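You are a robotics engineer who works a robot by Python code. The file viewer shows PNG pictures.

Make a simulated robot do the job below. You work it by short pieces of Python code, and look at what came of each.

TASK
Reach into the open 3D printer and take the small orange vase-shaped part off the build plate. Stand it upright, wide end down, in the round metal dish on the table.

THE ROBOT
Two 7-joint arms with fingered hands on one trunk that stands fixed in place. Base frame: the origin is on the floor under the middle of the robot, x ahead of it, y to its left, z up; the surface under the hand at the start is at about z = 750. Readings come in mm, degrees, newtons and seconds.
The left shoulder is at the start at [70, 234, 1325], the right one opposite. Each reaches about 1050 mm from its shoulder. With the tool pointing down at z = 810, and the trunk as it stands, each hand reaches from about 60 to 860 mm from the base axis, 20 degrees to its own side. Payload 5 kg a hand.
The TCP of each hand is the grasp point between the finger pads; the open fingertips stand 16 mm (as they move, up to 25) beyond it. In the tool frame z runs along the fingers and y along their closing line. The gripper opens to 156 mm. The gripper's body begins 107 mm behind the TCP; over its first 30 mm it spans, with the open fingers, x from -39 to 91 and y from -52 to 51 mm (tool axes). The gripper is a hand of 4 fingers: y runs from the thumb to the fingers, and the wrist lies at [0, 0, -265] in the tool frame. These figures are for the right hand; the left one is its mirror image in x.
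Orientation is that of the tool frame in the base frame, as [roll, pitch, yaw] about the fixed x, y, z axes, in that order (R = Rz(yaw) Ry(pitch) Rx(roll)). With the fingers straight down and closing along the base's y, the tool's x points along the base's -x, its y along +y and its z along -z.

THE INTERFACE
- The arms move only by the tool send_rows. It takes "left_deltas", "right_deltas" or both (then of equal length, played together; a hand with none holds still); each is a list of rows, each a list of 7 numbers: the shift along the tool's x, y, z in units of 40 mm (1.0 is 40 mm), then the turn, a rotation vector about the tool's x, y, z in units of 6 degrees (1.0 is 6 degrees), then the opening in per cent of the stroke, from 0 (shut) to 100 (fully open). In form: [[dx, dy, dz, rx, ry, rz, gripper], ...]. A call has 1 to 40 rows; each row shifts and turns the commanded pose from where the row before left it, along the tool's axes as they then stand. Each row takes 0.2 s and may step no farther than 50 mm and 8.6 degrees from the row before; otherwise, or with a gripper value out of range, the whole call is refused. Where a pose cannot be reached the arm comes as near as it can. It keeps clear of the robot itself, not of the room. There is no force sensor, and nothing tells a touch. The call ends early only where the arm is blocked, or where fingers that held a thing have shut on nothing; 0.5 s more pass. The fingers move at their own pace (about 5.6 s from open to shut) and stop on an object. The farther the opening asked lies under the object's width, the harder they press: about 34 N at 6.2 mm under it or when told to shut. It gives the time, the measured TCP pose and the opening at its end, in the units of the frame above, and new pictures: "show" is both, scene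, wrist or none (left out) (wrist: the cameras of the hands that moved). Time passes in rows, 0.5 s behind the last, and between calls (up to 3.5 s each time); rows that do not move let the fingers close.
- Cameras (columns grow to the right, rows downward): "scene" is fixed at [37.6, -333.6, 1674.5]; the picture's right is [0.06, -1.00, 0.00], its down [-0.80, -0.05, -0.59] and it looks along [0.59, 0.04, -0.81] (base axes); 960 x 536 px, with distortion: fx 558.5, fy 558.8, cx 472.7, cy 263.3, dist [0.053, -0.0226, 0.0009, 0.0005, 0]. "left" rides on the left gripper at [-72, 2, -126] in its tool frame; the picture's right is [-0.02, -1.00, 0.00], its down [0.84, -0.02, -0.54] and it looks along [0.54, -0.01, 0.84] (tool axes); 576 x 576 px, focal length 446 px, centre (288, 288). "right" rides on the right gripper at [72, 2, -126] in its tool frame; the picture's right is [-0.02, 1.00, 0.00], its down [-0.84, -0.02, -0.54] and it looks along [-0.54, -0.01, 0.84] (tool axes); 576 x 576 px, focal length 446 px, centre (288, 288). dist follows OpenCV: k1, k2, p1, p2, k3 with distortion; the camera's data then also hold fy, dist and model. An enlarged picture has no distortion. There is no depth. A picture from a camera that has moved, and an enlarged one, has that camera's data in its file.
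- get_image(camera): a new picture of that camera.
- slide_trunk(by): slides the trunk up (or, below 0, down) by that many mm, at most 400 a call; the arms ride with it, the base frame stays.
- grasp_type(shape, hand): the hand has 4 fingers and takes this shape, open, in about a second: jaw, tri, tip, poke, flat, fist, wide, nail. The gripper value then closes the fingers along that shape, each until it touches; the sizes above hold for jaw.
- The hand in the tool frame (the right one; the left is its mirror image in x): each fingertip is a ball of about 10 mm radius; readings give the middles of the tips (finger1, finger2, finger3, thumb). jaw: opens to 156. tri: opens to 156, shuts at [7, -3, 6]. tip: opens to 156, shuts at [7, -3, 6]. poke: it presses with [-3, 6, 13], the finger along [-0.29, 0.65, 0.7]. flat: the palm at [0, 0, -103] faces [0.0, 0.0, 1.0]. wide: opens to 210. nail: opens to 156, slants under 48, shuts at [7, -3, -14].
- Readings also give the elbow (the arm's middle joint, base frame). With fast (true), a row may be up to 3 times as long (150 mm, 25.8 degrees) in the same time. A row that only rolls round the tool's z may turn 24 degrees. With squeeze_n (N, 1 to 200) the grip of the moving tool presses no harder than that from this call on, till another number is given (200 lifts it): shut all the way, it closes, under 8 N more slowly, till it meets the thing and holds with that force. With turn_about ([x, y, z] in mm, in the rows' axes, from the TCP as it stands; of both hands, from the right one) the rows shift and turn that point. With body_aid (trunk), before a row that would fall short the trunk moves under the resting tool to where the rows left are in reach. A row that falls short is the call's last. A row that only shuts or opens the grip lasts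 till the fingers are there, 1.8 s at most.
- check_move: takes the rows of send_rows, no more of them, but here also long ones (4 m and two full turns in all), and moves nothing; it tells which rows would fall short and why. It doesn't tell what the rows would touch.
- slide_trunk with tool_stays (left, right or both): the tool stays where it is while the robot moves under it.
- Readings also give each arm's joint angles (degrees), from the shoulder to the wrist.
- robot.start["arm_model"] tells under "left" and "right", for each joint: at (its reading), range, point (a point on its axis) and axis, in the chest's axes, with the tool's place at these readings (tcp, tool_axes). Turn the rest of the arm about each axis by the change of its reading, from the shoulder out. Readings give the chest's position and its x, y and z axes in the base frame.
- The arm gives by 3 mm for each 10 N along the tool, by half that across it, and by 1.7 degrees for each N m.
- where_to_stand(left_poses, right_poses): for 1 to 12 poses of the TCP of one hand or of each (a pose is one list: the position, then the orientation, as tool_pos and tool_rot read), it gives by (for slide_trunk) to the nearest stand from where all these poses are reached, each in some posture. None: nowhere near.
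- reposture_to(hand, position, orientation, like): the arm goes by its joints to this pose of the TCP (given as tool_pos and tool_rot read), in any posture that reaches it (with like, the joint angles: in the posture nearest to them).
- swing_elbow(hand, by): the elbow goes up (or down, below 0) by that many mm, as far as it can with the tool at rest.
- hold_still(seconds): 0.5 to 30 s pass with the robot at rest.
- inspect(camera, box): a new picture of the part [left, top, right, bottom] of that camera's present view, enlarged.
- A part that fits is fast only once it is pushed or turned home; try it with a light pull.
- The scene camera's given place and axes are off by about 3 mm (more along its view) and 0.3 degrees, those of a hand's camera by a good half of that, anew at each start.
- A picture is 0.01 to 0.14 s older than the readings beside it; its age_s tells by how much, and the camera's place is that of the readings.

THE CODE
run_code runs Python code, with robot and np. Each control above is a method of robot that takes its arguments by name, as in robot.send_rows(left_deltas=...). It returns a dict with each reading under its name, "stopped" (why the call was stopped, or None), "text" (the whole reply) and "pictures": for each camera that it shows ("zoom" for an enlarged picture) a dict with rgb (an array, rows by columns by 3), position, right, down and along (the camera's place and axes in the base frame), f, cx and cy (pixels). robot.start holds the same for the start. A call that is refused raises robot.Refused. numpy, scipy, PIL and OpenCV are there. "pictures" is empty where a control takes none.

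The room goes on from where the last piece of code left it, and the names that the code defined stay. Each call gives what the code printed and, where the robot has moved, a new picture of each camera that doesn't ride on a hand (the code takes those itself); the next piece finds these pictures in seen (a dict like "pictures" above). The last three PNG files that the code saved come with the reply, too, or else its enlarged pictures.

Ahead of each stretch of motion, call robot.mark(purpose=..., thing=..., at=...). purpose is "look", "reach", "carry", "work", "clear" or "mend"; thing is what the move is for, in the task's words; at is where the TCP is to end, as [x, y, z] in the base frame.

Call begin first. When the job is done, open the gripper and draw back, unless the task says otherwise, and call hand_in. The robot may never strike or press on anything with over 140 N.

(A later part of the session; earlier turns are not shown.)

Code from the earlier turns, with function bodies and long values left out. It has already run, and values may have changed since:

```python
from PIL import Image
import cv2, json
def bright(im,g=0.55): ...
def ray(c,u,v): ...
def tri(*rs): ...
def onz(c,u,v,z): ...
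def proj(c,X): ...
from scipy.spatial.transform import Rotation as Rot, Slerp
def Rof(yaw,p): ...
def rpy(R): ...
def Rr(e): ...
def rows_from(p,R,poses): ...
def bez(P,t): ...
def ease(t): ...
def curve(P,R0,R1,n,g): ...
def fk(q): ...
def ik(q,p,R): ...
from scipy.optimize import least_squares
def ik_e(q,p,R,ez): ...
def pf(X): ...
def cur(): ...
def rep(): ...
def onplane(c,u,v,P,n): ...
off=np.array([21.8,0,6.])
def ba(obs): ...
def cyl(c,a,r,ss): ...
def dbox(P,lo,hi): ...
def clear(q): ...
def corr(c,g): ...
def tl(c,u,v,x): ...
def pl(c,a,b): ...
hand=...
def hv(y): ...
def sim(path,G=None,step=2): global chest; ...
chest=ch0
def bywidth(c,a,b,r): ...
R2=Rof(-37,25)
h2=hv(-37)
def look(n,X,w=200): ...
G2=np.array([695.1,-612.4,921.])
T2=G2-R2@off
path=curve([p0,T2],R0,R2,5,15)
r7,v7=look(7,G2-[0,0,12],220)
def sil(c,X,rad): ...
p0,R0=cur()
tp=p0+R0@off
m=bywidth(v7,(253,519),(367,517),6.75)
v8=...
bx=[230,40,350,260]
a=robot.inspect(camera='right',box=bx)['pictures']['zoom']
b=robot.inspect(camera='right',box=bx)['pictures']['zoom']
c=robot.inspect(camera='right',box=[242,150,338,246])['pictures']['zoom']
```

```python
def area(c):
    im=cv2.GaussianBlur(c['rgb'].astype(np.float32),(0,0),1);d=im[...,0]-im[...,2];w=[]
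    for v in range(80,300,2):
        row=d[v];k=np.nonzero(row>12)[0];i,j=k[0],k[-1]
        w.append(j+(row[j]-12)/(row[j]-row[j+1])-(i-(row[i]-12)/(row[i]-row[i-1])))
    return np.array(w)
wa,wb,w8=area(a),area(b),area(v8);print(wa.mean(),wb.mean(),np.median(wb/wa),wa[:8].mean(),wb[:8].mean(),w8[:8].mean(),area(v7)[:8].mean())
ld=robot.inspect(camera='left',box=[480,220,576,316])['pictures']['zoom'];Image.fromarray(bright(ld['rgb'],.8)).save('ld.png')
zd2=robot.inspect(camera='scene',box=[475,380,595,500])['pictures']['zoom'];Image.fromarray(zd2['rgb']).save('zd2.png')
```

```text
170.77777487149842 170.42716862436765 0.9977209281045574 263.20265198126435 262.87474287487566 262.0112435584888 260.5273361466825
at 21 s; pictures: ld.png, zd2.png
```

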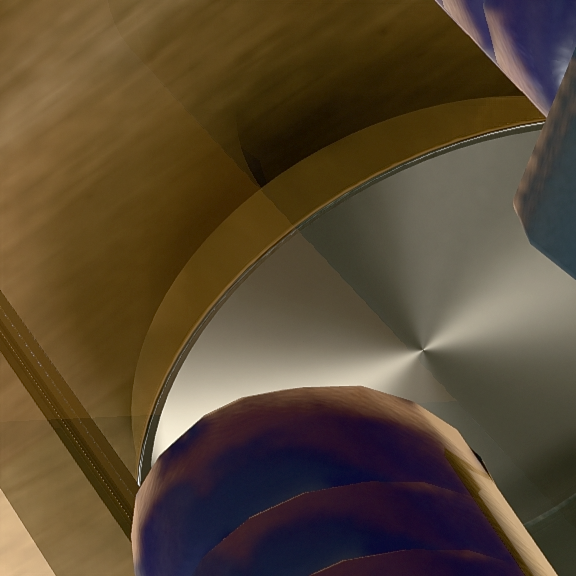

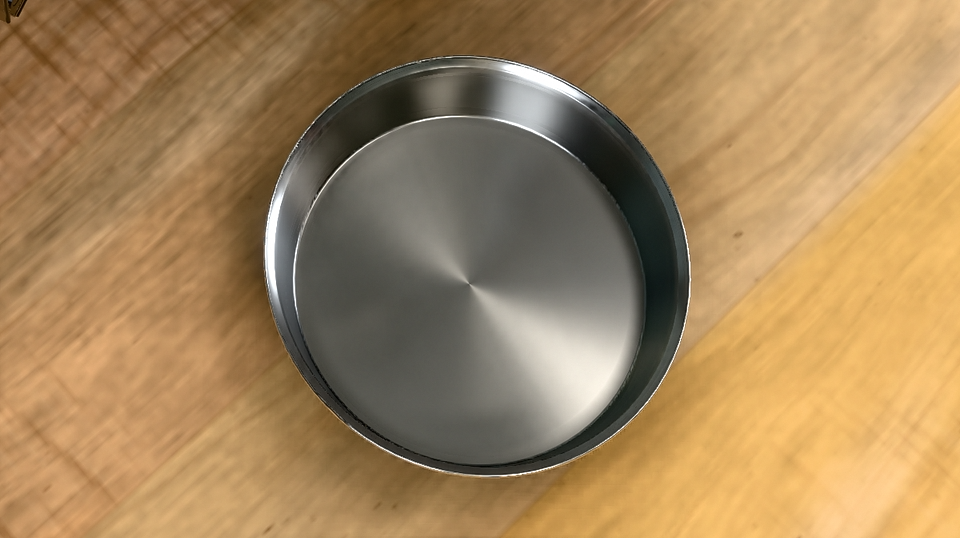

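```python
print('dish',onz(ld,423,351,752),onz(corr(zd2,'s'),469,284,752),tri(ray(ld,423,351),ray(corr(zd2,'s'),469,284)),tri(ray(corr(ld,'l'),423,351),ray(corr(zd2,'s'),469,284)))
p0,R0=cur();Tgrip=p0.copy();Rgrip=R0.copy()
up=p0+[0,0,12]-3*h2
path=curve([p0,p0+[0,0,8],up],R0,R0,4,0)
robot.mark(purpose='carry',thing='small orange vase-shaped part',at=up.tolist())
st=robot.send_rows(right_deltas=rows_from(p0,R0,path),show='none');rep()
r9,v9=look(9,G2,220)
```

```text
dish [ 343.7 -417.1  752. ] [ 353.8 -405.6  752. ] (array([ 350.6, -406.2,  764.7]), [1.9, 1.9]) (array([ 350.8, -405.6,  762.5]), [1.0, 1.0])
time: 22.0
right_tool_pos: [696.1, -613.5, 954.8]
right_tool_rot: [-179.7, 65.0, 143.3]
right_opening: 0.8
right_shape: tip
right_fingertips: [[21.9, 12.4, 6.0], [-22.3, 7.9, 5.8], [-22.0, -8.2, 6.2], [22.1, -9.5, 6.6]]
right_joint angles: [63.7, 90.1, -66.3, 106.4, -151.9, 56.0, 165.0]
right_elbow: [103.4, -582.9, 1147.5]
right joints allow a turn about the tool's z of: [0.0, -330.0]
trunk travel left (down, up): [-531.0, 409.0]
chest position: [-0.1, 0.4, 1146.8] 
stopped None
at 22 s; pictures: scene, r9.png, v9.png
```

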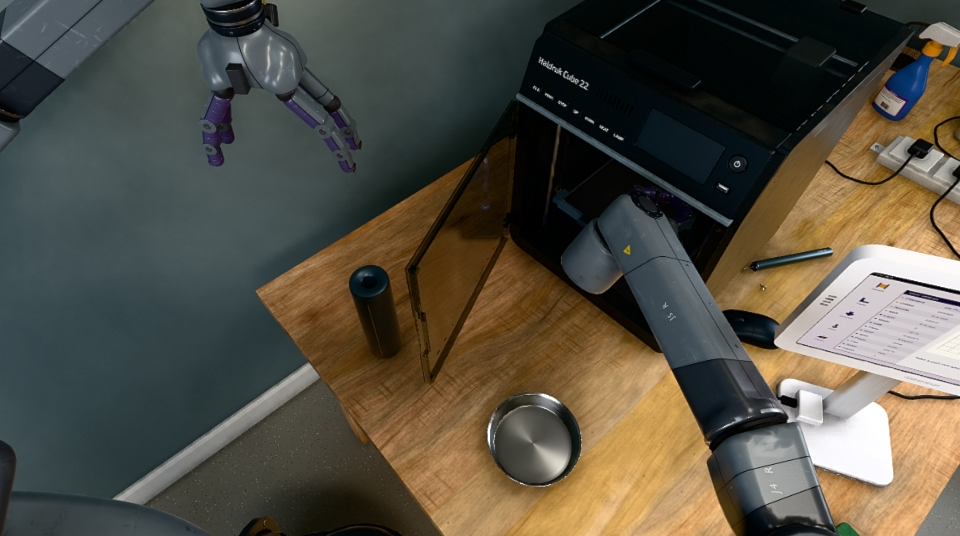

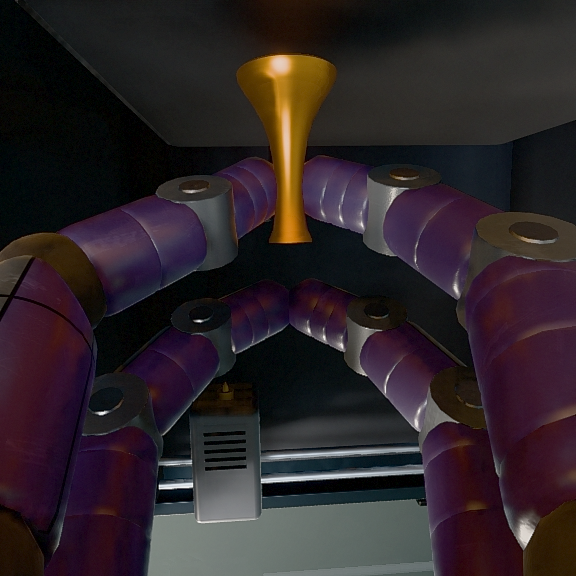

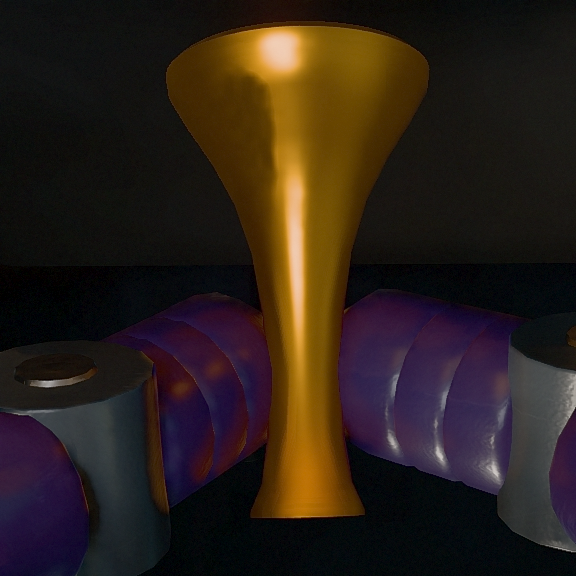

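```python
p0,R0=cur();g0=p0+R0@off
Rrel=Rof(-37,25).T@Rgrip
YD=30;Dv=np.array([351,-406,838.])
o=g0-120*hv(-44)+[0,0,8]
pts=[g0+(o-g0)*t for t in np.linspace(0,1,60,endpoint=False)];yw=[-37.]*60
P=[o,o-65*hv(-44),Dv+[15,-25,95],Dv]
for t in np.linspace(0,1,200):
    pts.append(bez(P,t));yw.append(-37+(YD+37)*ease(min(1,t/.8))**.8)
pts=np.array(pts);yw=np.array(yw)
s=np.r_[0,np.cumsum(np.hypot(np.linalg.norm(np.diff(pts,axis=0),axis=1),2.5*np.diff(yw)))]
n=34;vel=np.minimum(1,np.minimum(np.arange(1,n+1)/5,np.arange(n,0,-1)/6));si=np.cumsum(vel)/vel.sum()*s[-1]
path=[]
for x in si:
    R=Rof(np.interp(x,s,yw),25)@Rrel;g=np.array([np.interp(x,s,pts[:,k]) for k in range(3)]);path.append((g-R@off,R,0))
sim(path,step=3)
rows=rows_from(p0,R0,path)
c=robot.check_move(right_deltas=rows_from(p0,R0,path+[(path[-1][0]-[0,0,50],path[-1][1],0)]))['text'];print(c)
if c.startswith('every row'):
    robot.mark(purpose='carry',thing='small orange vase-shaped part',at=path[-1][0].tolist())
    st=robot.send_rows(right_deltas=rows,show='none');rep();print(path[-1][0],rpy(path[-1][1]))
    r10,v10=look(10,Dv-[0,0,30],300)
```

```text
[ 693.7 -611.2  955. ] [  64.   90.  -66.  107. -152.   56.  165.] {'j5': ('bar', 37), 'j6': ('bar', 65), 'neck': ('bar', 54), 'hand': ('rodR', 13)} 
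[ 672.1 -590.3  957. ] [  64.   93.  -67.  112. -153.   59.  168.] {'j5': ('bar', 66), 'j6': ('bar', 92), 'neck': ('bar', 67), 'hand': ('rodR', 17)} 
[ 636.  -555.5  960.4] [  64.   97.  -67.  121. -153.   63.  172.] {'j5': ('bar', 116), 'j6': ('bar', 141), 'neck': ('bar', 104), 'hand': ('pilR', 33)} 
[ 600.4 -522.2  962.7] [  73.  101.  -76.  130. -153.   65.  172.] {'j5': ('bar', 163), 'j6': ('bar', 187), 'neck': ('bar', 147), 'hand': ('pilR', 49)} 
[ 567.4 -501.8  961.3] [  72.  114.  -77.  136. -150.   46.  166.] {'j5': ('bar', 186), 'j6': ('bar', 214), 'neck': ('bar', 176), 'hand': ('pilR', 59)} 
[ 533.3 -485.1  958.1] [  66.  125.  -77.  137. -143.   23.  155.] {'j5': ('bar', 193), 'j6': ('bar', 227), 'neck': ('pilR', 194), 'hand': ('pilR', 74)} 
[ 497.6 -469.6  952.9] [  52.  135.  -72.  136. -139.   -1.  150.] {'j5': ('bar', 202), 'j6': ('bar', 240), 'neck': ('pilR', 206), 'hand': ('pilR', 95)} 
[ 460.1 -454.3  944.5] [  44.  140.  -72.  134. -144.  -19.  151.] {'j5': ('bar', 215), 'j6': ('pilR', 255), 'neck': ('pilR', 221), 'hand': ('pilR', 122)} 
[ 420.9 -438.6  930.9] [  42.  141.  -75.  133. -150.  -31.  149.] {'j5': ('bar', 231), 'j6': ('pilR', 270), 'neck': ('pilR', 240), 'hand': ('pilR', 153)} 
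[ 382.  -422.   907.3] [  43.  142.  -81.  134. -154.  -37.  144.] {'j5': ('pilR', 258), 'j6': ('pilR', 298), 'neck': ('pilR', 271), 'hand': ('pilR', 189)} 
[ 358.5 -408.6  875.8] [  45.  141.  -89.  135. -154.  -36.  138.] {'j5': ('pilR', 282), 'j6': ('pilR', 325), 'neck': ('pilR', 298), 'hand': ('pilR', 215)} 
[ 354.2 -404.1  860.3] [  46.  139.  -92.  135. -155.  -35.  136.] {'j5': ('pilR', 286), 'j6': ('pilR', 330), 'neck': ('pilR', 304), 'hand': ('pilR', 221)} 
every row is in reach
right fingertips at the last pose, as now bent (base frame): [[345.0, -394.0, 788.0], [363.0, -388.0, 828.0], [371.0, -402.0, 828.0], [356.0, -413.0, 788.0]]
time: 29.3
right_tool_pos: [355.4, -402.3, 860.1]
right_tool_rot: [-179.7, 65.1, -149.9]
right_opening: 0.0
right_shape: tip
right_fingertips: [[22.0, 8.0, 6.1], [-22.4, 7.9, 5.2], [-22.2, -7.9, 4.8], [21.9, -8.6, 5.6]]
right_joint angles: [29.6, 137.2, -84.9, 132.2, -136.6, -41.9, 120.9]
right_elbow: [-44.3, -495.8, 1348.5]
right joints allow a turn about the tool's z of: [60.0, -310.0]
trunk travel left (down, up): [-531.0, 409.0]
chest position: [0.8, 0.2, 1144.4] 
stopped None
[ 354.2 -404.1  860.3] [-179.6   65.  -149.8]
at 29 s; pictures: scene, r10.png, v10.png
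```

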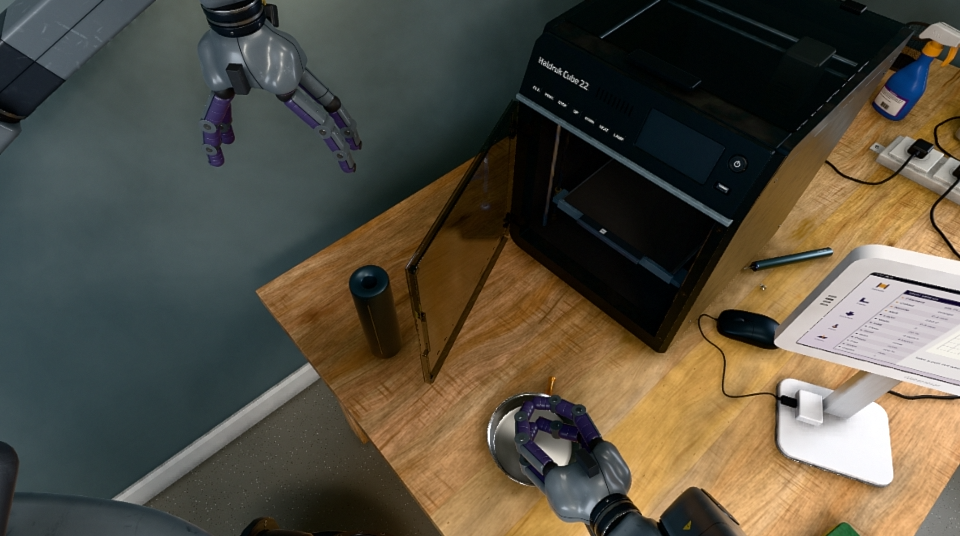

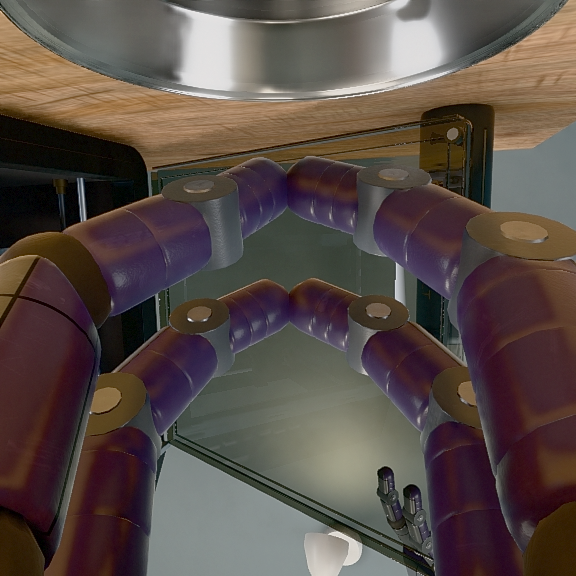

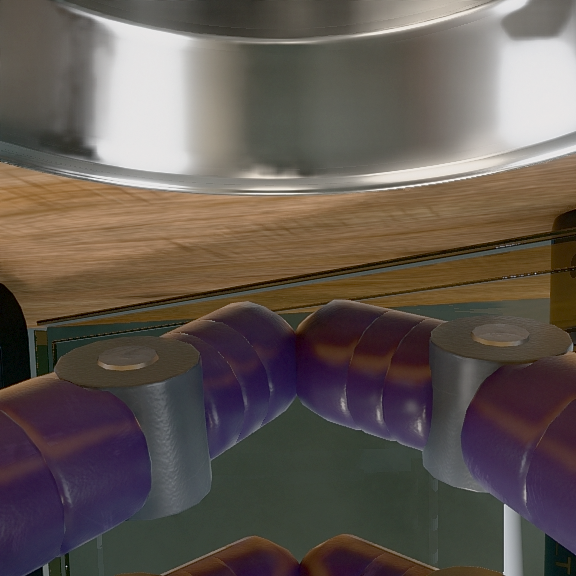

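```python
e1=robot.inspect(camera='scene',box=[510,350,600,440])['pictures']['zoom'];Image.fromarray(bright(e1['rgb'],.8)).save('e1.png')
l2=robot.get_image(camera='left')['pictures']['left'];Image.fromarray(bright(l2['rgb'],.7)).save('l2.png')
```

```text
at 29 s; pictures: e1.png, l2.png
```

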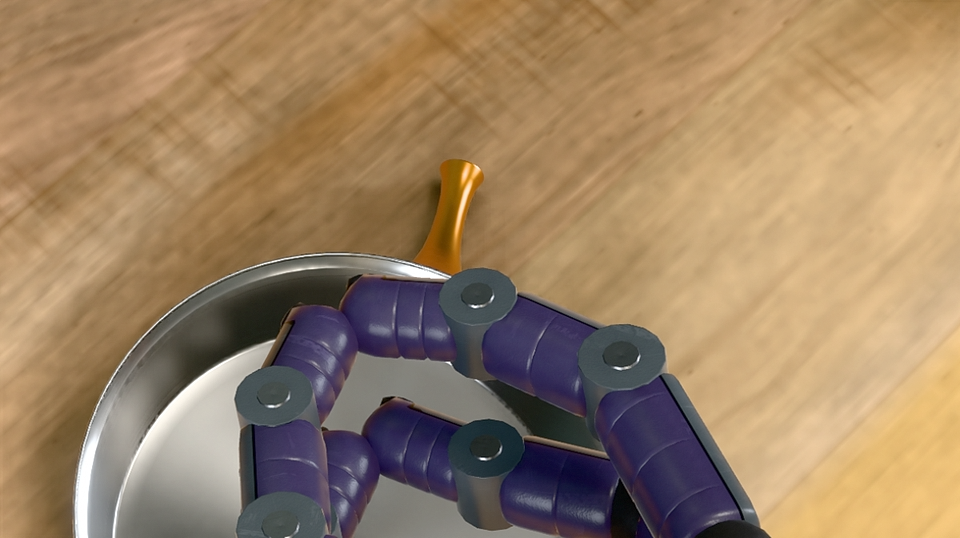

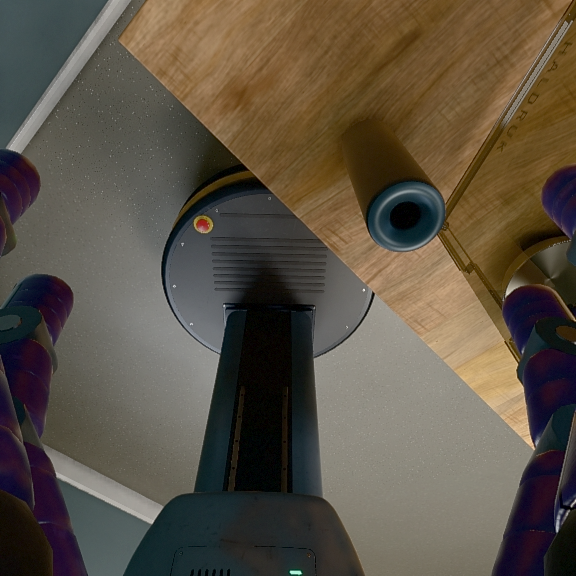

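```python
e1c=corr(e1,'s');zdc=corr(zd2,'s')
mo=onz(e1c,462,168,757);n1=onz(e1c,447,230,760);n2=onz(e1c,439,262,762);print(mo,n1,n2,np.degrees(np.arctan2(*(mo-n2)[[1,0]])))
def circ(P):
    A=np.c_[2*P[:,:2],np.ones(len(P))];s=np.linalg.lstsq(A,(P[:,:2]**2).sum(1),rcond=None)[0];return s[:2],np.sqrt(s[2]+s[0]**2+s[1]**2)
fl=((295,285),(645,295),(465,116),(480,465),(345,161),(575,157))
rim=((264,260),(690,275),(465,55),(495,477),(330,104),(625,122),(343,421),(640,400))
for z in (748,752,756,760,764):
    c,rr=circ(np.array([onz(zdc,*p,z) for p in fl]));print('floor',z,c,round(rr,1),[round(np.linalg.norm(onz(v10,*p,z)[:2]-c)-rr,1) for p in ((100,17),(275,41),(450,15))])
for z in (782,786,790,794):
    c,rr=circ(np.array([onz(zdc,*p,z) for p in rim]));print('rim',z,c,round(rr,1),[round(np.linalg.norm(onz(r10,*p,z)[:2]-c)-rr,1) for p in ((2,11),(100,78),(280,100),(480,62),(567,2))])
r11=robot.inspect(camera='right',box=[0,20,200,220])['pictures']['zoom'];Image.fromarray(bright(r11['rgb'],.7)).save('r11.png')
r12=robot.inspect(camera='right',box=[376,0,576,200])['pictures']['zoom'];Image.fromarray(bright(r12['rgb'],.7)).save('r12.png')
e2=robot.inspect(camera='scene',box=[330,200,570,400])['pictures']['zoom'];Image.fromarray(bright(e2['rgb'],.7)).save('e2.png')
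```

```text
[ 469.  -439.3  757. ] [ 447.8 -434.2  760. ] [ 437.  -431.6  762. ] -13.5735900873809
floor 748 [ 355.4 -406.2] 64.2 [np.float64(20.1), np.float64(23.7), np.float64(22.5)]
floor 752 [ 354.1 -405.9] 63.9 [np.float64(13.1), np.float64(15.5), np.float64(14.6)]
floor 756 [ 352.7 -405.6] 63.6 [np.float64(6.3), np.float64(7.3), np.float64(6.7)]
floor 760 [ 351.3 -405.2] 63.3 [np.float64(-0.3), np.float64(-0.8), np.float64(-1.2)]
floor 764 [ 350.  -404.9] 63.0 [np.float64(-6.6), np.float64(-9.0), np.float64(-9.0)]
rim 782 [ 354.4 -405.4] 75.4 [np.float64(4.8), np.float64(20.2), np.float64(21.5), np.float64(18.2), np.float64(9.9)]
rim 786 [ 352.9 -405.1] 75.1 [np.float64(1.7), np.float64(10.7), np.float64(7.7), np.float64(8.0), np.float64(4.4)]
rim 790 [ 351.5 -404.7] 74.7 [np.float64(-0.6), np.float64(1.9), np.float64(-6.0), np.float64(-1.5), np.float64(-0.1)]
rim 794 [ 350.1 -404.4] 74.4 [np.float64(-1.8), np.float64(-5.9), np.float64(-19.8), np.float64(-10.2), np.float64(-3.5)]
at 29 s; pictures: r11.png, r12.png, e2.png
```

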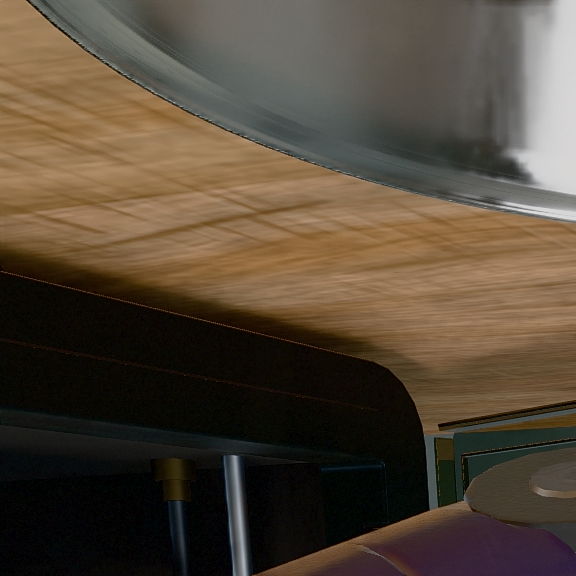

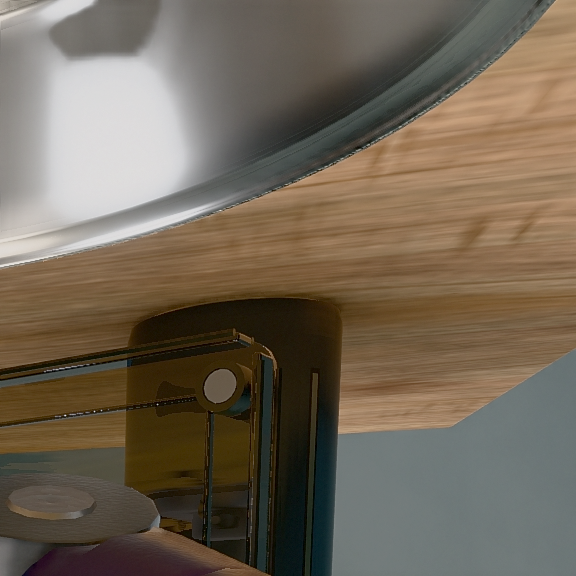

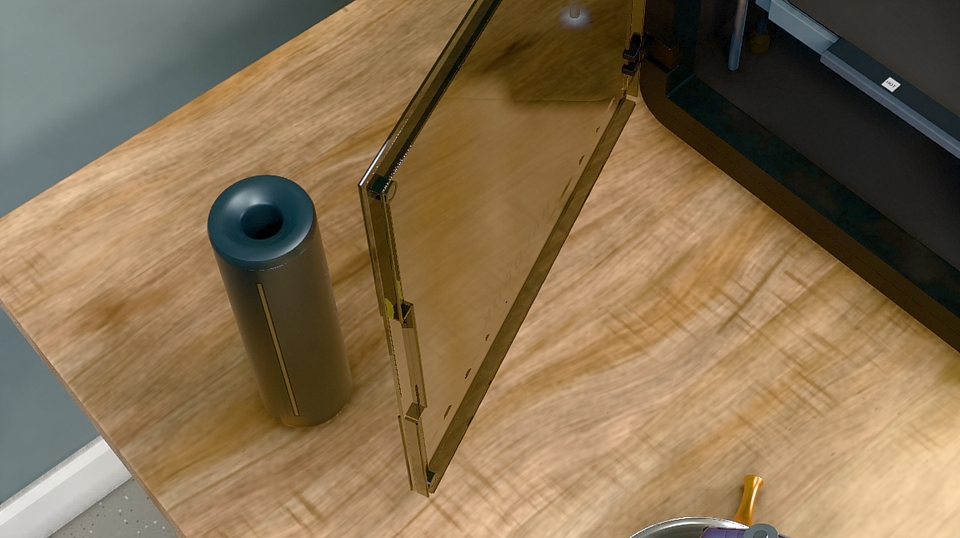

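```python
def sim2(path,step=3):
    global chest
    chest=np.array(st['chest position']);q=np.array(st['right_joint angles'])
    for i,(p,R,g) in enumerate(path):
        q1=ik(q,p,R);dq=np.abs(q1-q).max();q=q1
        if i%step==0 or i==len(path)-1:
            x,S,pts,axs=fk(q)
            P=np.vstack([cyl(pts[5]-k*axs[4],axs[5],43,[-107,-40]) for k in(0,100)]+[cyl(pts[5],axs[5],48,[-40,45])])
            H=p+hand@R.T
            print(p,q.round(),'dq',dq.round(),'elb',pts[3].round(),'wrist minz',P[:,2].min().round(),'hand minz',H[:,2].min().round(),'maxdep',pf(np.vstack([P,H]))[:,1].max().round())
p0,R0=cur();g0=p0+R0@off
N=np.array([455,-436,760.])
def gpath(P,y0,y1,p_0,p_1,n,g,fy=lambda t:t,fp=lambda t:t):
    o=[]
    for i in range(1,n+1):
        t=ease(i/n);R=Rof(y0+(y1-y0)*fy(t),p_0+(p_1-p_0)*fp(t));o.append((bez(P,t)-R@off,R,g))
    return o
go=gpath([g0,g0+[40,-15,25],N+[0,0,90],N+[0,0,45]],30,-13.5,25,90,20,20)
sim2(go)
print(robot.check_move(right_deltas=rows_from(p0,R0,go))['text'].split('\n')[0])
go2=gpath([g0,g0+[40,-15,25],N+[0,0,90],N+[0,0,45]],30,-13.5,25,90,16,20)
for yd in (35,50,65):
    back=gpath([N,N+[0,0,90],[355,-405,880],[351,-405,798]],-13.5,yd,90,14,20,0,fy=lambda t:1-(1-t)**2,fp=lambda t:t)
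    full=go2+[(N-Rof(-13.5,90)@off,Rof(-13.5,90),20)]+back
    print(yd,robot.check_move(right_deltas=rows_from(p0,R0,full))['text'].split('\n')[0])
    if yd==50: sim2(full)
```

```text
[ 356.5 -402.6  860.6] [  29.  138.  -84.  132. -137.  -41.  122.] dq 1.0 elb [ -42. -494. 1354.] wrist minz 911.0 hand minz 823.0 maxdep -221.0
[ 371.1 -406.2  866.1] [  26.  142.  -77.  136. -133.  -33.  127.] dq 4.0 elb [ -36. -475. 1378.] wrist minz 941.0 hand minz 829.0 maxdep -209.0
[ 399.6 -413.7  870. ] [  19.  147.  -60.  140. -130.  -18.  142.] dq 8.0 elb [  -3. -448. 1414.] wrist minz 986.0 hand minz 834.0 maxdep -182.0
[ 433.6 -423.5  864.4] [  -1.  147.  -35.  138. -131.  -11.  172.] dq 9.0 elb [ 100. -440. 1429.] wrist minz 984.0 hand minz 833.0 maxdep -149.0
[ 460.8 -432.8  847.8] [ -16.  147.  -25.  132. -120.  -22.  172.] dq 4.0 elb [ 179. -436. 1412.] wrist minz 954.0 hand minz 822.0 maxdep -122.0
[ 473.7 -438.7  826.5] [ -25.  147.  -23.  126. -119.  -26.  172.] dq 3.0 elb [ 221. -435. 1392.] wrist minz 925.0 hand minz 807.0 maxdep -105.0
[ 476.2 -441.   812.2] [ -31.  147.  -23.  124. -118.  -28.  172.] dq 1.0 elb [ 243. -435. 1377.] wrist minz 904.0 hand minz 796.0 maxdep -100.0
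[ 476.2 -441.1  811. ] [ -31.  147.  -23.  123. -118.  -29.  172.] dq 0.0 elb [ 245. -435. 1375.] wrist minz 903.0 hand minz 795.0 maxdep -100.0
right hand would fall short: row 9, 10, 11, 12, 13, 14, 15, 16, 17 (row 9: joint 2, 4, 7 at its end (1 is at the shoulder); short by 12.0 mm and 6.0 degrees; another posture of the arm reaches the last pose; with body_aid the robot looks for a place from which the rows are in reach)
35 right hand would fall short: row 7, 8, 9, 10, 11, 12, 13, 14 (row 7: joint 2, 4, 7 at its end (1 is at the shoulder); short by 7.0 mm and 4.0 degrees; another posture of the arm reaches the last pose; with body_aid the robot looks for a place from which the rows are in reach)
50 right hand would fall short: row 7, 8, 9, 10, 11, 12, 13, 14 (row 7: joint 2, 4, 7 at its end (1 is at the shoulder); short by 7.0 mm and 4.0 degrees; another posture of the arm reaches the last pose; with body_aid the robot looks for a place from which the rows are in reach)
[ 357.1 -402.7  860.9] [  29.  138.  -84.  133. -136.  -41.  122.] dq 1.0 elb [ -42. -493. 1355.] wrist minz 912.0 hand minz 823.0 maxdep -220.0
[ 379.3 -408.3  868. ] [  24.  144.  -72.  138. -132.  -28.  130.] dq 6.0 elb [ -29. -467. 1390.] wrist minz 956.0 hand minz 831.0 maxdep -202.0
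[ 419.6 -419.3  868.2] [  10.  147.  -45.  140. -136.   -9.  165.] dq 16.0 elb [  44. -444. 1426.] wrist minz 995.0 hand minz 834.0 maxdep -163.0
[ 457.1 -431.5  851.1] [ -14.  147.  -26.  133. -121.  -20.  172.] dq 5.0 elb [ 170. -437. 1415.] wrist minz 958.0 hand minz 824.0 maxdep -125.0
[ 474.2 -439.1  824.9] [ -26.  147.  -23.  126. -119.  -26.  172.] dq 3.0 elb [ 223. -435. 1390.] wrist minz 923.0 hand minz 805.0 maxdep -104.0
[ 476.2 -441.1  811. ] [ -31.  147.  -23.  123. -118.  -29.  172.] dq 1.0 elb [ 245. -435. 1375.] wrist minz 903.0 hand minz 795.0 maxdep -100.0
[ 476.  -439.7  774.2] [ -38.  147.  -23.  120. -117.  -25.  172.] dq 2.0 elb [ 272. -435. 1352.] wrist minz 876.0 hand minz 757.0 maxdep -100.0
[ 468.5 -432.3  808. ] [ -28.  147.  -23.  125. -123.  -23.  172.] dq 4.0 elb [ 231. -435. 1385.] wrist minz 915.0 hand minz 785.0 maxdep -107.0
[ 441.8 -420.5  845.6] [  -9.  147.  -31.  132. -142.  -19.  172.] dq 9.0 elb [ 145. -438. 1422.] wrist minz 971.0 hand minz 816.0 maxdep -134.0
[ 402.2 -409.8  865.2] [  15.  143.  -53.  134. -159.  -29.  160.] dq 8.0 elb [  20. -464. 1406.] wrist minz 991.0 hand minz 830.0 maxdep -171.0
[ 369.  -404.4  857.8] [  29.  133.  -73.  127. -161.  -45.  142.] dq 6.0 elb [ -26. -510. 1341.] wrist minz 926.0 hand minz 820.0 maxdep -176.0
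[ 353.6 -404.4  834.3] [  35.  124.  -86.  118. -158.  -56.  131.] dq 4.0 elb [ -24. -543. 1284.] wrist minz 853.0 hand minz 782.0 maxdep -168.0
[ 350.6 -405.4  820.6] [  37.  119.  -91.  114. -156.  -61.  127.] dq 1.0 elb [ -16. -556. 1258.] wrist minz 820.0 hand minz 758.0 maxdep -166.0
65 right hand would fall short: row 7, 8, 9, 10, 11, 12, 13, 14, 15, 16, 17, 18, 19, 20, 21, 22, 23, 24, 25, 26 (row 7: joint 2, 4, 7 at its end (1 is at the shoulder); short by 7.0 mm and 4.0 degrees; another posture of the arm reaches the last pose; with body_aid the robot looks for a place from which the rows are in reach)
at 29 s; pictures: scene
```

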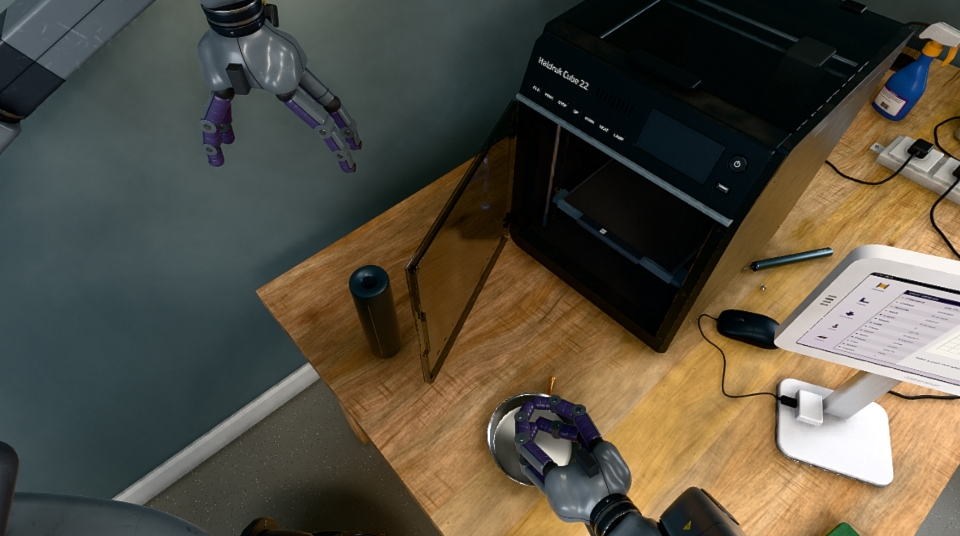

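```python
chest=np.array(st['chest position']);qc=np.array(st['right_joint angles'])
Rv=Rof(-13.5,90)
dh=np.array([754,-356.]);de=np.array([438,-228.])
def ddoor(P):
    P=P[P[:,2]<1130];d=de-dh;t=((P[:,:2]-dh)@d/(d@d)).clip(0,1);return np.linalg.norm(P[:,:2]-dh-np.outer(t,d),axis=1).min()
def info(q):
    x,S,pts,axs=fk(q)
    P=np.vstack([cyl(pts[5]-k*axs[4],axs[5],43,[-107,-40]) for k in(0,100)]+[cyl(pts[5],axs[5],48,[-40,45])]);H=x+hand@S.T;A=np.vstack([P,H])
    print(x.round(),q.round(),'elb',pts[3].round(),'wr minz',P[:,2].min().round(),'miny',P[:,1].min().round(),'hand minz',H[:,2].min().round(),'dep',pf(A)[:,1].max().round(),'door',ddoor(A).round())
for ez in (1150,1230):
    qt=ik_e(np.array([10,95,0,110,-85,90,100.]),N+[0,0,90]-Rv@off,Rv,ez);print('ez',ez)
    for s_ in np.linspace(0,1,7): info(qc+(qt-qc)*s_)
    for yd in (40,):
        print('back',yd);q=qt.copy()
        back=gpath([N,N+[0,0,90],[355,-405,880],[351,-405,798]],-13.5,yd,90,14,20,0,fy=lambda t:1-(1-t)**2)
        for i,(p,R,g) in enumerate(back):
            q=ik(q,p,R)
            if i%3==1:info(q)
```

```text
ez 1150
[ 356. -402.  859.] [  30.  137.  -85.  132. -137.  -42.  121.] elb [ -43. -496. 1351.] wr minz 907.0 miny -622.0 hand minz 822.0 dep -222.0 door 154.0
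[ 420. -460.  823.] [  37.  130.  -84.  128. -129.  -21.  121.] elb [ -47. -523. 1308.] wr minz 900.0 miny -625.0 hand minz 785.0 dep -142.0 door 170.0
[ 464. -502.  798.] [  44.  123.  -82.  125. -121.    1.  120.] elb [ -40. -546. 1265.] wr minz 906.0 miny -624.0 hand minz 760.0 dep -84.0 door 183.0
[ 490. -520.  783.] [  51.  116.  -81.  121. -113.   22.  120.] elb [ -22. -564. 1226.] wr minz 926.0 miny -621.0 hand minz 748.0 dep -53.0 door 181.0
[ 500. -511.  785.] [  58.  109.  -79.  117. -106.   43.  119.] elb [   5. -577. 1192.] wr minz 961.0 miny -612.0 hand minz 754.0 dep -51.0 door 165.0
[ 495. -481.  807.] [ 66. 101. -78. 113. -98.  65. 119.] elb [  39. -584. 1166.] wr minz 1011.0 miny -598.0 hand minz 783.0 dep -71.0 door 137.0
[ 476. -441.  856.] [ 73.  94. -77. 109. -90.  86. 119.] elb [  79. -586. 1150.] wr minz 1073.0 miny -582.0 hand minz 840.0 dep -51.0 door 106.0
back 40
[ 476. -440.  774.] [ 68.  93. -82. 109. -95.  74. 117.] elb [  83. -586. 1144.] wr minz 990.0 miny -580.0 hand minz 757.0 dep -60.0 door 104.0
[ 469. -433.  808.] [ 69. 103. -82. 118. -95.  66. 105.] elb [  29. -583. 1165.] wr minz 1017.0 miny -577.0 hand minz 785.0 dep -102.0 door 103.0
[ 442. -422.  846.] [ 73. 120. -88. 128. -86.  48.  78.] elb [ -70. -554. 1190.] wr minz 1030.0 miny -585.0 hand minz 816.0 dep -136.0 door 117.0
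[ 403. -411.  865.] [  86.  138. -108.  132.  -65.   40.   33.] elb [-168. -493. 1153.] wr minz 960.0 miny -614.0 hand minz 830.0 dep -173.0 door 135.0
[ 370. -405.  858.] [  93.  147. -124.  129.  -44.   45.   -3.] elb [-208. -447. 1112.] wr minz 878.0 miny -613.0 hand minz 820.0 dep -202.0 door 150.0
[ 354. -404.  834.] [  95.  147. -135.  123.  -28.   50.  -26.] elb [-208. -444. 1095.] wr minz 805.0 miny -619.0 hand minz 782.0 dep -214.0 door 162.0
[ 351. -405.  821.] [  99.  147. -140.  119.  -25.   53.  -32.] elb [-205. -442. 1077.] wr minz 772.0 miny -629.0 hand minz 758.0 dep -216.0 door 166.0
ez 1230
[ 356. -402.  859.] [  30.  137.  -85.  132. -137.  -42.  121.] elb [ -43. -496. 1351.] wr minz 907.0 miny -622.0 hand minz 822.0 dep -222.0 door 154.0
[ 422. -455.  828.] [  26.  132.  -74.  128. -127.  -23.  120.] elb [ -14. -516. 1338.] wr minz 916.0 miny -623.0 hand minz 789.0 dep -143.0 door 165.0
[ 472. -492.  811.] [  23.  127.  -63.  125. -117.   -3.  120.] elb [  13. -533. 1322.] wr minz 930.0 miny -617.0 hand minz 772.0 dep -82.0 door 172.0
[ 502. -510.  803.] [  19.  121.  -53.  121. -108.   16.  119.] elb [  37. -547. 1302.] wr minz 951.0 miny -608.0 hand minz 767.0 dep -48.0 door 165.0
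[ 512. -505.  806.] [ 16. 116. -42. 117. -98.  35. 119.] elb [  58. -559. 1280.] wr minz 981.0 miny -597.0 hand minz 773.0 dep -43.0 door 151.0
[ 502. -480.  821.] [ 12. 111. -31. 113. -89.  55. 118.] elb [  76. -568. 1256.] wr minz 1022.0 miny -585.0 hand minz 796.0 dep -65.0 door 130.0
[ 476. -441.  856.] [  9. 105. -21. 109. -79.  74. 118.] elb [  89. -575. 1230.] wr minz 1073.0 miny -579.0 hand minz 840.0 dep -52.0 door 106.0
back 40
[ 476. -440.  774.] [  3. 100. -22. 109. -88.  66. 117.] elb [  99. -581. 1194.] wr minz 990.0 miny -579.0 hand minz 757.0 dep -60.0 door 104.0
[ 469. -433.  808.] [ 14. 114. -37. 119. -81.  49. 105.] elb [  66. -562. 1274.] wr minz 1017.0 miny -572.0 hand minz 785.0 dep -102.0 door 103.0
[ 442. -422.  846.] [ 35. 127. -64. 129. -68.  30.  71.] elb [ -25. -533. 1305.] wr minz 1024.0 miny -579.0 hand minz 816.0 dep -136.0 door 117.0
[ 403. -411.  865.] [  69.  136. -101.  133.  -50.   31.   22.] elb [-146. -500. 1222.] wr minz 955.0 miny -607.0 hand minz 830.0 dep -173.0 door 135.0
[ 370. -405.  858.] [  89.  145. -123.  129.  -40.   43.   -7.] elb [-204. -455. 1132.] wr minz 878.0 miny -609.0 hand minz 820.0 dep -202.0 door 150.0
[ 354. -404.  834.] [  95.  147. -135.  123.  -28.   50.  -26.] elb [-208. -444. 1095.] wr minz 805.0 miny -619.0 hand minz 782.0 dep -214.0 door 162.0
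[ 351. -405.  821.] [  99.  147. -140.  119.  -25.   53.  -32.] elb [-205. -442. 1077.] wr minz 772.0 miny -629.0 hand minz 758.0 dep -216.0 door 166.0
at 29 s; pictures: none, as the robot has not moved
```

```python
for dz in (100,170):
  chest=np.array(st['chest position'])+[0,0,dz]
  for e in (-40,):
    qt=ik_e(np.array([10,95,0,110,-85,90,100.]),N+[0,0,80]-Rv@off,Rv,chest[2]+e);print('dz',dz,'e',e)
    def fix(q):
        x,S,pts,_=fk(q);return np.r_[N+[0,0,80]-Rv@off-x,300*Rot.from_matrix(Rv@S.T).as_rotvec(),q[0]-30]
    qt=least_squares(fix,qt).x
    for s_ in np.linspace(0,1,7): info(qc+(qt-qc)*s_)
    for yd in (30,50):
        print('back',yd);q=qt.copy()
        back=gpath([N,N+[0,0,90],[355,-405,880],[351,-405,798]],-13.5,yd,90,14,20,0,fy=lambda t:1-(1-t)**3)
        for i,(p,R,g) in enumerate(back):
            q=ik(q,p,R)
            if i%2==1:info(q)
```

```text
130.  -79.  128. -130.  -23.  121.] elb [ -22. -525. 1420.] wr minz 998.0 miny -624.0 hand minz 875.0 dep -151.0 door 164.0
[ 459. -485.  878.] [  30.  122.  -73.  123. -122.   -4.  120.] elb [   1. -548. 1387.] wr minz 995.0 miny -623.0 hand minz 840.0 dep -96.0 door 172.0
[ 487. -504.  852.] [  30.  114.  -66.  119. -115.   15.  120.] elb [  24. -566. 1352.] wr minz 999.0 miny -618.0 hand minz 816.0 dep -62.0 door 168.0
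[ 498. -503.  835.] [  30.  106.  -60.  115. -108.   34.  120.] elb [  49. -578. 1315.] wr minz 1012.0 miny -608.0 hand minz 804.0 dep -54.0 door 156.0
[ 494. -480.  832.] [  30.   99.  -54.  110. -101.   53.  120.] elb [  74. -584. 1278.] wr minz 1033.0 miny -595.0 hand minz 807.0 dep -70.0 door 134.0
[ 476. -441.  846.] [ 30.  91. -48. 106. -94.  73. 119.] elb [  99. -585. 1240.] wr minz 1063.0 miny -582.0 hand minz 830.0 dep -51.0 door 106.0
back 30
[ 476. -440.  774.] [  26.   87.  -51.  103. -100.   64.  117.] elb [ 108. -583. 1214.] wr minz 990.0 miny -579.0 hand minz 757.0 dep -60.0 door 104.0
[ 473. -436.  795.] [ 26.  94. -52. 109. -99.  56. 111.] elb [  90. -585. 1250.] wr minz 1007.0 miny -578.0 hand minz 774.0 dep -84.0 door 102.0
[ 462. -429.  821.] [ 25. 104. -56. 117. -95.  41. 101.] elb [  61. -580. 1307.] wr minz 1025.0 miny -581.0 hand minz 796.0 dep -115.0 door 105.0
[ 442. -422.  846.] [ 29. 115. -67. 123. -83.  22.  79.] elb [  24. -564. 1357.] wr minz 1030.0 miny -589.0 hand minz 816.0 dep -136.0 door 117.0
[ 417. -415.  862.] [  56.  122. -101.  127.  -58.   14.   34.] elb [ -63. -549. 1327.] wr minz 979.0 miny -604.0 hand minz 828.0 dep -161.0 door 127.0
[ 391. -409.  866.] [  84.  134. -129.  128.  -48.   22.    4.] elb [-157. -503. 1246.] wr minz 930.0 miny -584.0 hand minz 829.0 dep -187.0 door 138.0
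[ 370. -406.  858.] [  98.  146. -142.  124.  -43.   32.  -14.] elb [-204. -445. 1178.] wr minz 879.0 miny -568.0 hand minz 820.0 dep -207.0 door 147.0
[ 364. -417.  853.] [ 100.  147. -147.  120.  -26.   36.  -35.] elb [-205. -440. 1169.] wr minz 842.0 miny -596.0 hand minz 808.0 dep -208.0 door 163.0
[ 375. -445.  868.] [ 103.  147. -147.  116.  -19.   41.  -45.] elb [-201. -440. 1153.] wr minz 830.0 miny -626.0 hand minz 808.0 dep -186.0 door 185.0
[ 377. -457.  874.] [ 104.  147. -147.  115.  -16.   43.  -48.] elb [-199. -440. 1147.] wr minz 826.0 miny -637.0 hand minz 809.0 dep -176.0 door 195.0
back 50
[ 476. -439.  774.] [  26.   87.  -51.  103. -100.   64.  116.] elb [ 109. -583. 1214.] wr minz 990.0 miny -579.0 hand minz 757.0 dep -60.0 door 103.0
[ 473. -433.  795.] [ 25.  94. -52. 109. -98.  56. 105.] elb [  90. -585. 1251.] wr minz 1008.0 miny -579.0 hand minz 774.0 dep -83.0 door 100.0
[ 461. -426.  821.] [ 26. 105. -57. 115. -89.  40.  85.] elb [  60. -580. 1307.] wr minz 1026.0 miny -588.0 hand minz 796.0 dep -110.0 door 108.0
[ 440. -418.  846.] [ 34. 114. -74. 120. -66.  25.  47.] elb [  16. -568. 1342.] wr minz 1008.0 miny -610.0 hand minz 816.0 dep -134.0 door 121.0
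[ 415. -411.  862.] [  56.  119. -101.  122.  -42.   26.    6.] elb [ -51. -556. 1318.] wr minz 971.0 miny -626.0 hand minz 828.0 dep -158.0 door 133.0
[ 389. -407.  866.] [  72.  124. -119.  121.  -30.   35.  -19.] elb [ -98. -541. 1281.] wr minz 932.0 miny -622.0 hand minz 829.0 dep -180.0 door 143.0
[ 369. -404.  858.] [  83.  126. -132.  117.  -21.   43.  -34.] elb [-120. -530. 1247.] wr minz 885.0 miny -627.0 hand minz 820.0 dep -196.0 door 152.0
[ 357. -404.  842.] [  91.  127. -143.  111.  -15.   50.  -44.] elb [-124. -526. 1215.] wr minz 838.0 miny -649.0 hand minz 798.0 dep -204.0 door 162.0
[ 354. -406.  830.] [  88.  120. -147.  108.    1.   54.  -58.] elb [ -90. -547. 1224.] wr minz 812.0 miny -663.0 hand minz 772.0 dep -205.0 door 167.0
[ 351. -405.  821.] [  82.  114. -147.  107.   11.   56.  -66.] elb [ -61. -560. 1235.] wr minz 804.0 miny -666.0 hand minz 758.0 dep -208.0 door 170.0
dz 170 e -40
[ 356. -402. 1029.] [  30.  137.  -85.  132. -137.  -42.  121.] elb [ -43. -496. 1521.] wr minz 1077.0 miny -622.0 hand minz 992.0 dep -222.0 door 154.0
[ 410. -450.  976.] [  30.  129.  -80.  127. -130.  -24.  121.] elb [ -20. -528. 1486.] wr minz 1061.0 miny -627.0 hand minz 938.0 dep -154.0 door 166.0
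[ 452. -486.  931.] [  30.  120.  -75.  122. -124.   -6.  120.] elb [   4. -553. 1448.] wr minz 1049.0 miny -628.0 hand minz 894.0 dep -99.0 door 175.0
[ 480. -505.  894.] [  30.  112.  -70.  117. -118.   13.  120.] elb [  31. -571. 1407.] wr minz 1042.0 miny -624.0 hand minz 858.0 dep -66.0 door 173.0
[ 493. -505.  864.] [  30.  103.  -64.  112. -111.   31.  120.] elb [  58. -582. 1365.] wr minz 1042.0 miny -614.0 hand minz 833.0 dep -56.0 door 161.0
[ 490. -482.  847.] [  30.   94.  -59.  106. -105.   49.  120.] elb [  86. -586. 1322.] wr minz 1049.0 miny -599.0 hand minz 822.0 dep -71.0 door 138.0
[ 476. -441.  846.] [ 30.  86. -54. 101. -99.  67. 119.] elb [ 113. -582. 1279.] wr minz 1063.0 miny -581.0 hand minz 830.0 dep -51.0 door 106.0
back 30
[ 476. -440.  774.] [  27.   81.  -57.   97. -104.   60.  117.] elb [ 124. -576. 1248.] wr minz 990.0 miny -578.0 hand minz 757.0 dep -60.0 door 104.0
[ 473. -436.  795.] [  25.   87.  -58.  103. -105.   52.  112.] elb [ 107. -582. 1280.] wr minz 1007.0 miny -577.0 hand minz 774.0 dep -84.0 door 102.0
[ 462. -429.  821.] [  24.   96.  -60.  111. -103.   38.  104.] elb [  82. -585. 1330.] wr minz 1024.0 miny -583.0 hand minz 796.0 dep -115.0 door 105.0
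[ 442. -422.  846.] [ 22. 106. -66. 117. -94.  18.  87.] elb [  57. -579. 1384.] wr minz 1033.0 miny -594.0 hand minz 816.0 dep -136.0 door 117.0
[ 417. -415.  862.] [  63.  114. -115.  121.  -55.    8.   27.] elb [ -36. -567. 1354.] wr minz 976.0 miny -605.0 hand minz 828.0 dep -161.0 door 127.0
[ 391. -409.  866.] [  96.  132. -144.  120.  -48.   20.   -3.] elb [-145. -508. 1266.] wr minz 929.0 miny -577.0 hand minz 829.0 dep -187.0 door 138.0
[ 386. -437.  884.] [ 108.  147. -147.  115.  -47.   33.  -18.] elb [-191. -440. 1198.] wr minz 903.0 miny -587.0 hand minz 845.0 dep -180.0 door 168.0
[ 397. -465.  909.] [ 111.  147. -147.  111.  -33.   39.  -35.] elb [-185. -440. 1187.] wr minz 892.0 miny -631.0 hand minz 862.0 dep -156.0 door 192.0
[ 401. -490.  925.] [ 113.  147. -147.  107.  -26.   44.  -45.] elb [-180. -440. 1177.] wr minz 882.0 miny -661.0 hand minz 864.0 dep -135.0 door 215.0
[ 401. -501.  931.] [ 114.  147. -147.  106.  -22.   45.  -48.] elb [-178. -440. 1173.] wr minz 877.0 miny -672.0 hand minz 865.0 dep -127.0 door 225.0
back 50
[ 476. -439.  774.] [  27.   81.  -57.   97. -104.   60.  115.] elb [ 124. -576. 1248.] wr minz 990.0 miny -577.0 hand minz 757.0 dep -60.0 door 103.0
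[ 473. -433.  795.] [  25.   87.  -58.  103. -104.   52.  105.] elb [ 106. -582. 1280.] wr minz 1008.0 miny -578.0 hand minz 774.0 dep -83.0 door 100.0
[ 461. -426.  821.] [ 23.  97. -61. 110. -97.  37.  87.] elb [  81. -585. 1332.] wr minz 1027.0 miny -590.0 hand minz 796.0 dep -109.0 door 108.0
[ 440. -418.  846.] [ 26. 106. -74. 114. -68.  19.  46.] elb [  51. -580. 1376.] wr minz 1008.0 miny -613.0 hand minz 816.0 dep -134.0 door 121.0
[ 415. -411.  862.] [  56.  111. -109.  117.  -33.   19.   -7.] elb [ -15. -572. 1360.] wr minz 971.0 miny -619.0 hand minz 828.0 dep -158.0 door 133.0
[ 389. -407.  866.] [  75.  116. -130.  116.  -18.   29.  -33.] elb [ -61. -560. 1329.] wr minz 937.0 miny -609.0 hand minz 829.0 dep -180.0 door 143.0
[ 369. -404.  858.] [  86.  118. -143.  111.   -9.   39.  -48.] elb [ -78. -553. 1299.] wr minz 895.0 miny -634.0 hand minz 820.0 dep -196.0 door 152.0
[ 357. -404.  842.] [  79.  109. -147.  107.   15.   48.  -70.] elb [ -30. -571. 1305.] wr minz 866.0 miny -656.0 hand minz 798.0 dep -204.0 door 162.0
[ 352. -405.  827.] [  71.   99. -147.  103.   30.   58.  -82.] elb [  26. -583. 1301.] wr minz 844.0 miny -665.0 hand minz 770.0 dep -208.0 door 168.0
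[ 351. -405.  821.] [  68.   95. -147.  101.   35.   62.  -85.] elb [  48. -585. 1294.] wr minz 834.0 miny -668.0 hand minz 758.0 dep -208.0 door 170.0
at 29 s; pictures: none, as the robot has not moved
```

```python
PG=N+[0,0,80]-Rv@off
robot.mark(purpose='mend',thing='small orange vase-shaped part',at=PG.tolist())
st=robot.slide_trunk(by=95,tool_stays='left');rep()
chest=np.array(st['chest position']);qc=np.array(st['right_joint angles'])
def fix(q):
    x,S,pts,_=fk(q);return np.r_[PG-x,300*Rot.from_matrix(Rv@S.T).as_rotvec(),q[0]-32]
qt=least_squares(fix,np.array([30,91,-48,106,-94,73,119.])).x
for s_ in np.linspace(0,1,7): info(qc+(qt-qc)*s_)
if st['stopped'] is None:
    st=robot.reposture_to(hand='right',position=PG.tolist(),orientation=rpy(Rv).tolist(),like=qt.tolist());rep()
    r13,v13=look(13,N-[8,0,0],200)
```

```text
time: 31.3
right_tool_pos: [354.9, -403.2, 955.4]
right_tool_rot: [-179.7, 65.0, -149.9]
right_opening: 0.0
right_shape: tip
right_fingertips: [[21.7, 9.2, 5.7], [-22.4, 7.9, 5.2], [-22.2, -7.9, 4.8], [21.9, -8.6, 5.6]]
right_joint angles: [29.7, 137.3, -84.9, 132.3, -136.8, -41.8, 121.2]
right_elbow: [-45.0, -494.6, 1446.1]
trunk travel left (down, up): [-626.0, 314.0]
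chest position: [-0.4, 0.6, 1239.5] 
stopped None
[ 354. -402.  955.] [  30.  137.  -85.  132. -137.  -42.  121.] elb [ -45. -495. 1446.] wr minz 1003.0 miny -622.0 hand minz 917.0 dep -223.0 door 154.0
[ 413. -450.  909.] [  30.  130.  -79.  128. -130.  -23.  121.] elb [ -25. -524. 1415.] wr minz 994.0 miny -623.0 hand minz 871.0 dep -152.0 door 165.0
[ 458. -486.  874.] [  30.  122.  -73.  123. -123.   -3.  121.] elb [  -3. -548. 1382.] wr minz 991.0 miny -623.0 hand minz 837.0 dep -96.0 door 173.0
[ 486. -506.  849.] [  31.  114.  -67.  119. -115.   16.  120.] elb [  21. -566. 1346.] wr minz 996.0 miny -618.0 hand minz 813.0 dep -62.0 door 170.0
[ 497. -504.  833.] [  31.  106.  -61.  115. -108.   35.  120.] elb [  46. -578. 1310.] wr minz 1010.0 miny -608.0 hand minz 801.0 dep -54.0 door 157.0
[ 493. -481.  830.] [  32.   99.  -55.  110. -101.   54.  120.] elb [  71. -584. 1273.] wr minz 1032.0 miny -595.0 hand minz 805.0 dep -70.0 door 135.0
[ 476. -441.  846.] [ 32.  91. -49. 106. -94.  73. 119.] elb [  97. -584. 1236.] wr minz 1063.0 miny -582.0 hand minz 830.0 dep -51.0 door 106.0
time: 35.3
right_tool_pos: [476.9, -440.9, 845.6]
right_tool_rot: [179.9, -0.2, 166.6]
right_opening: 0.0
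right_shape: tip
right_fingertips: [[22.3, 8.3, 6.5], [-22.4, 7.9, 5.2], [-22.2, -7.9, 4.8], [21.9, -8.6, 5.6]]
right_joint angles: [32.4, 91.0, -49.7, 105.9, -94.0, 73.2, 119.3]
right_elbow: [96.7, -582.0, 1235.6]
trunk travel left (down, up): [-626.0, 314.0]
chest position: [-0.3, 0.5, 1239.4] 
stopped None
at 35 s; pictures: scene, r13.png, v13.png
```

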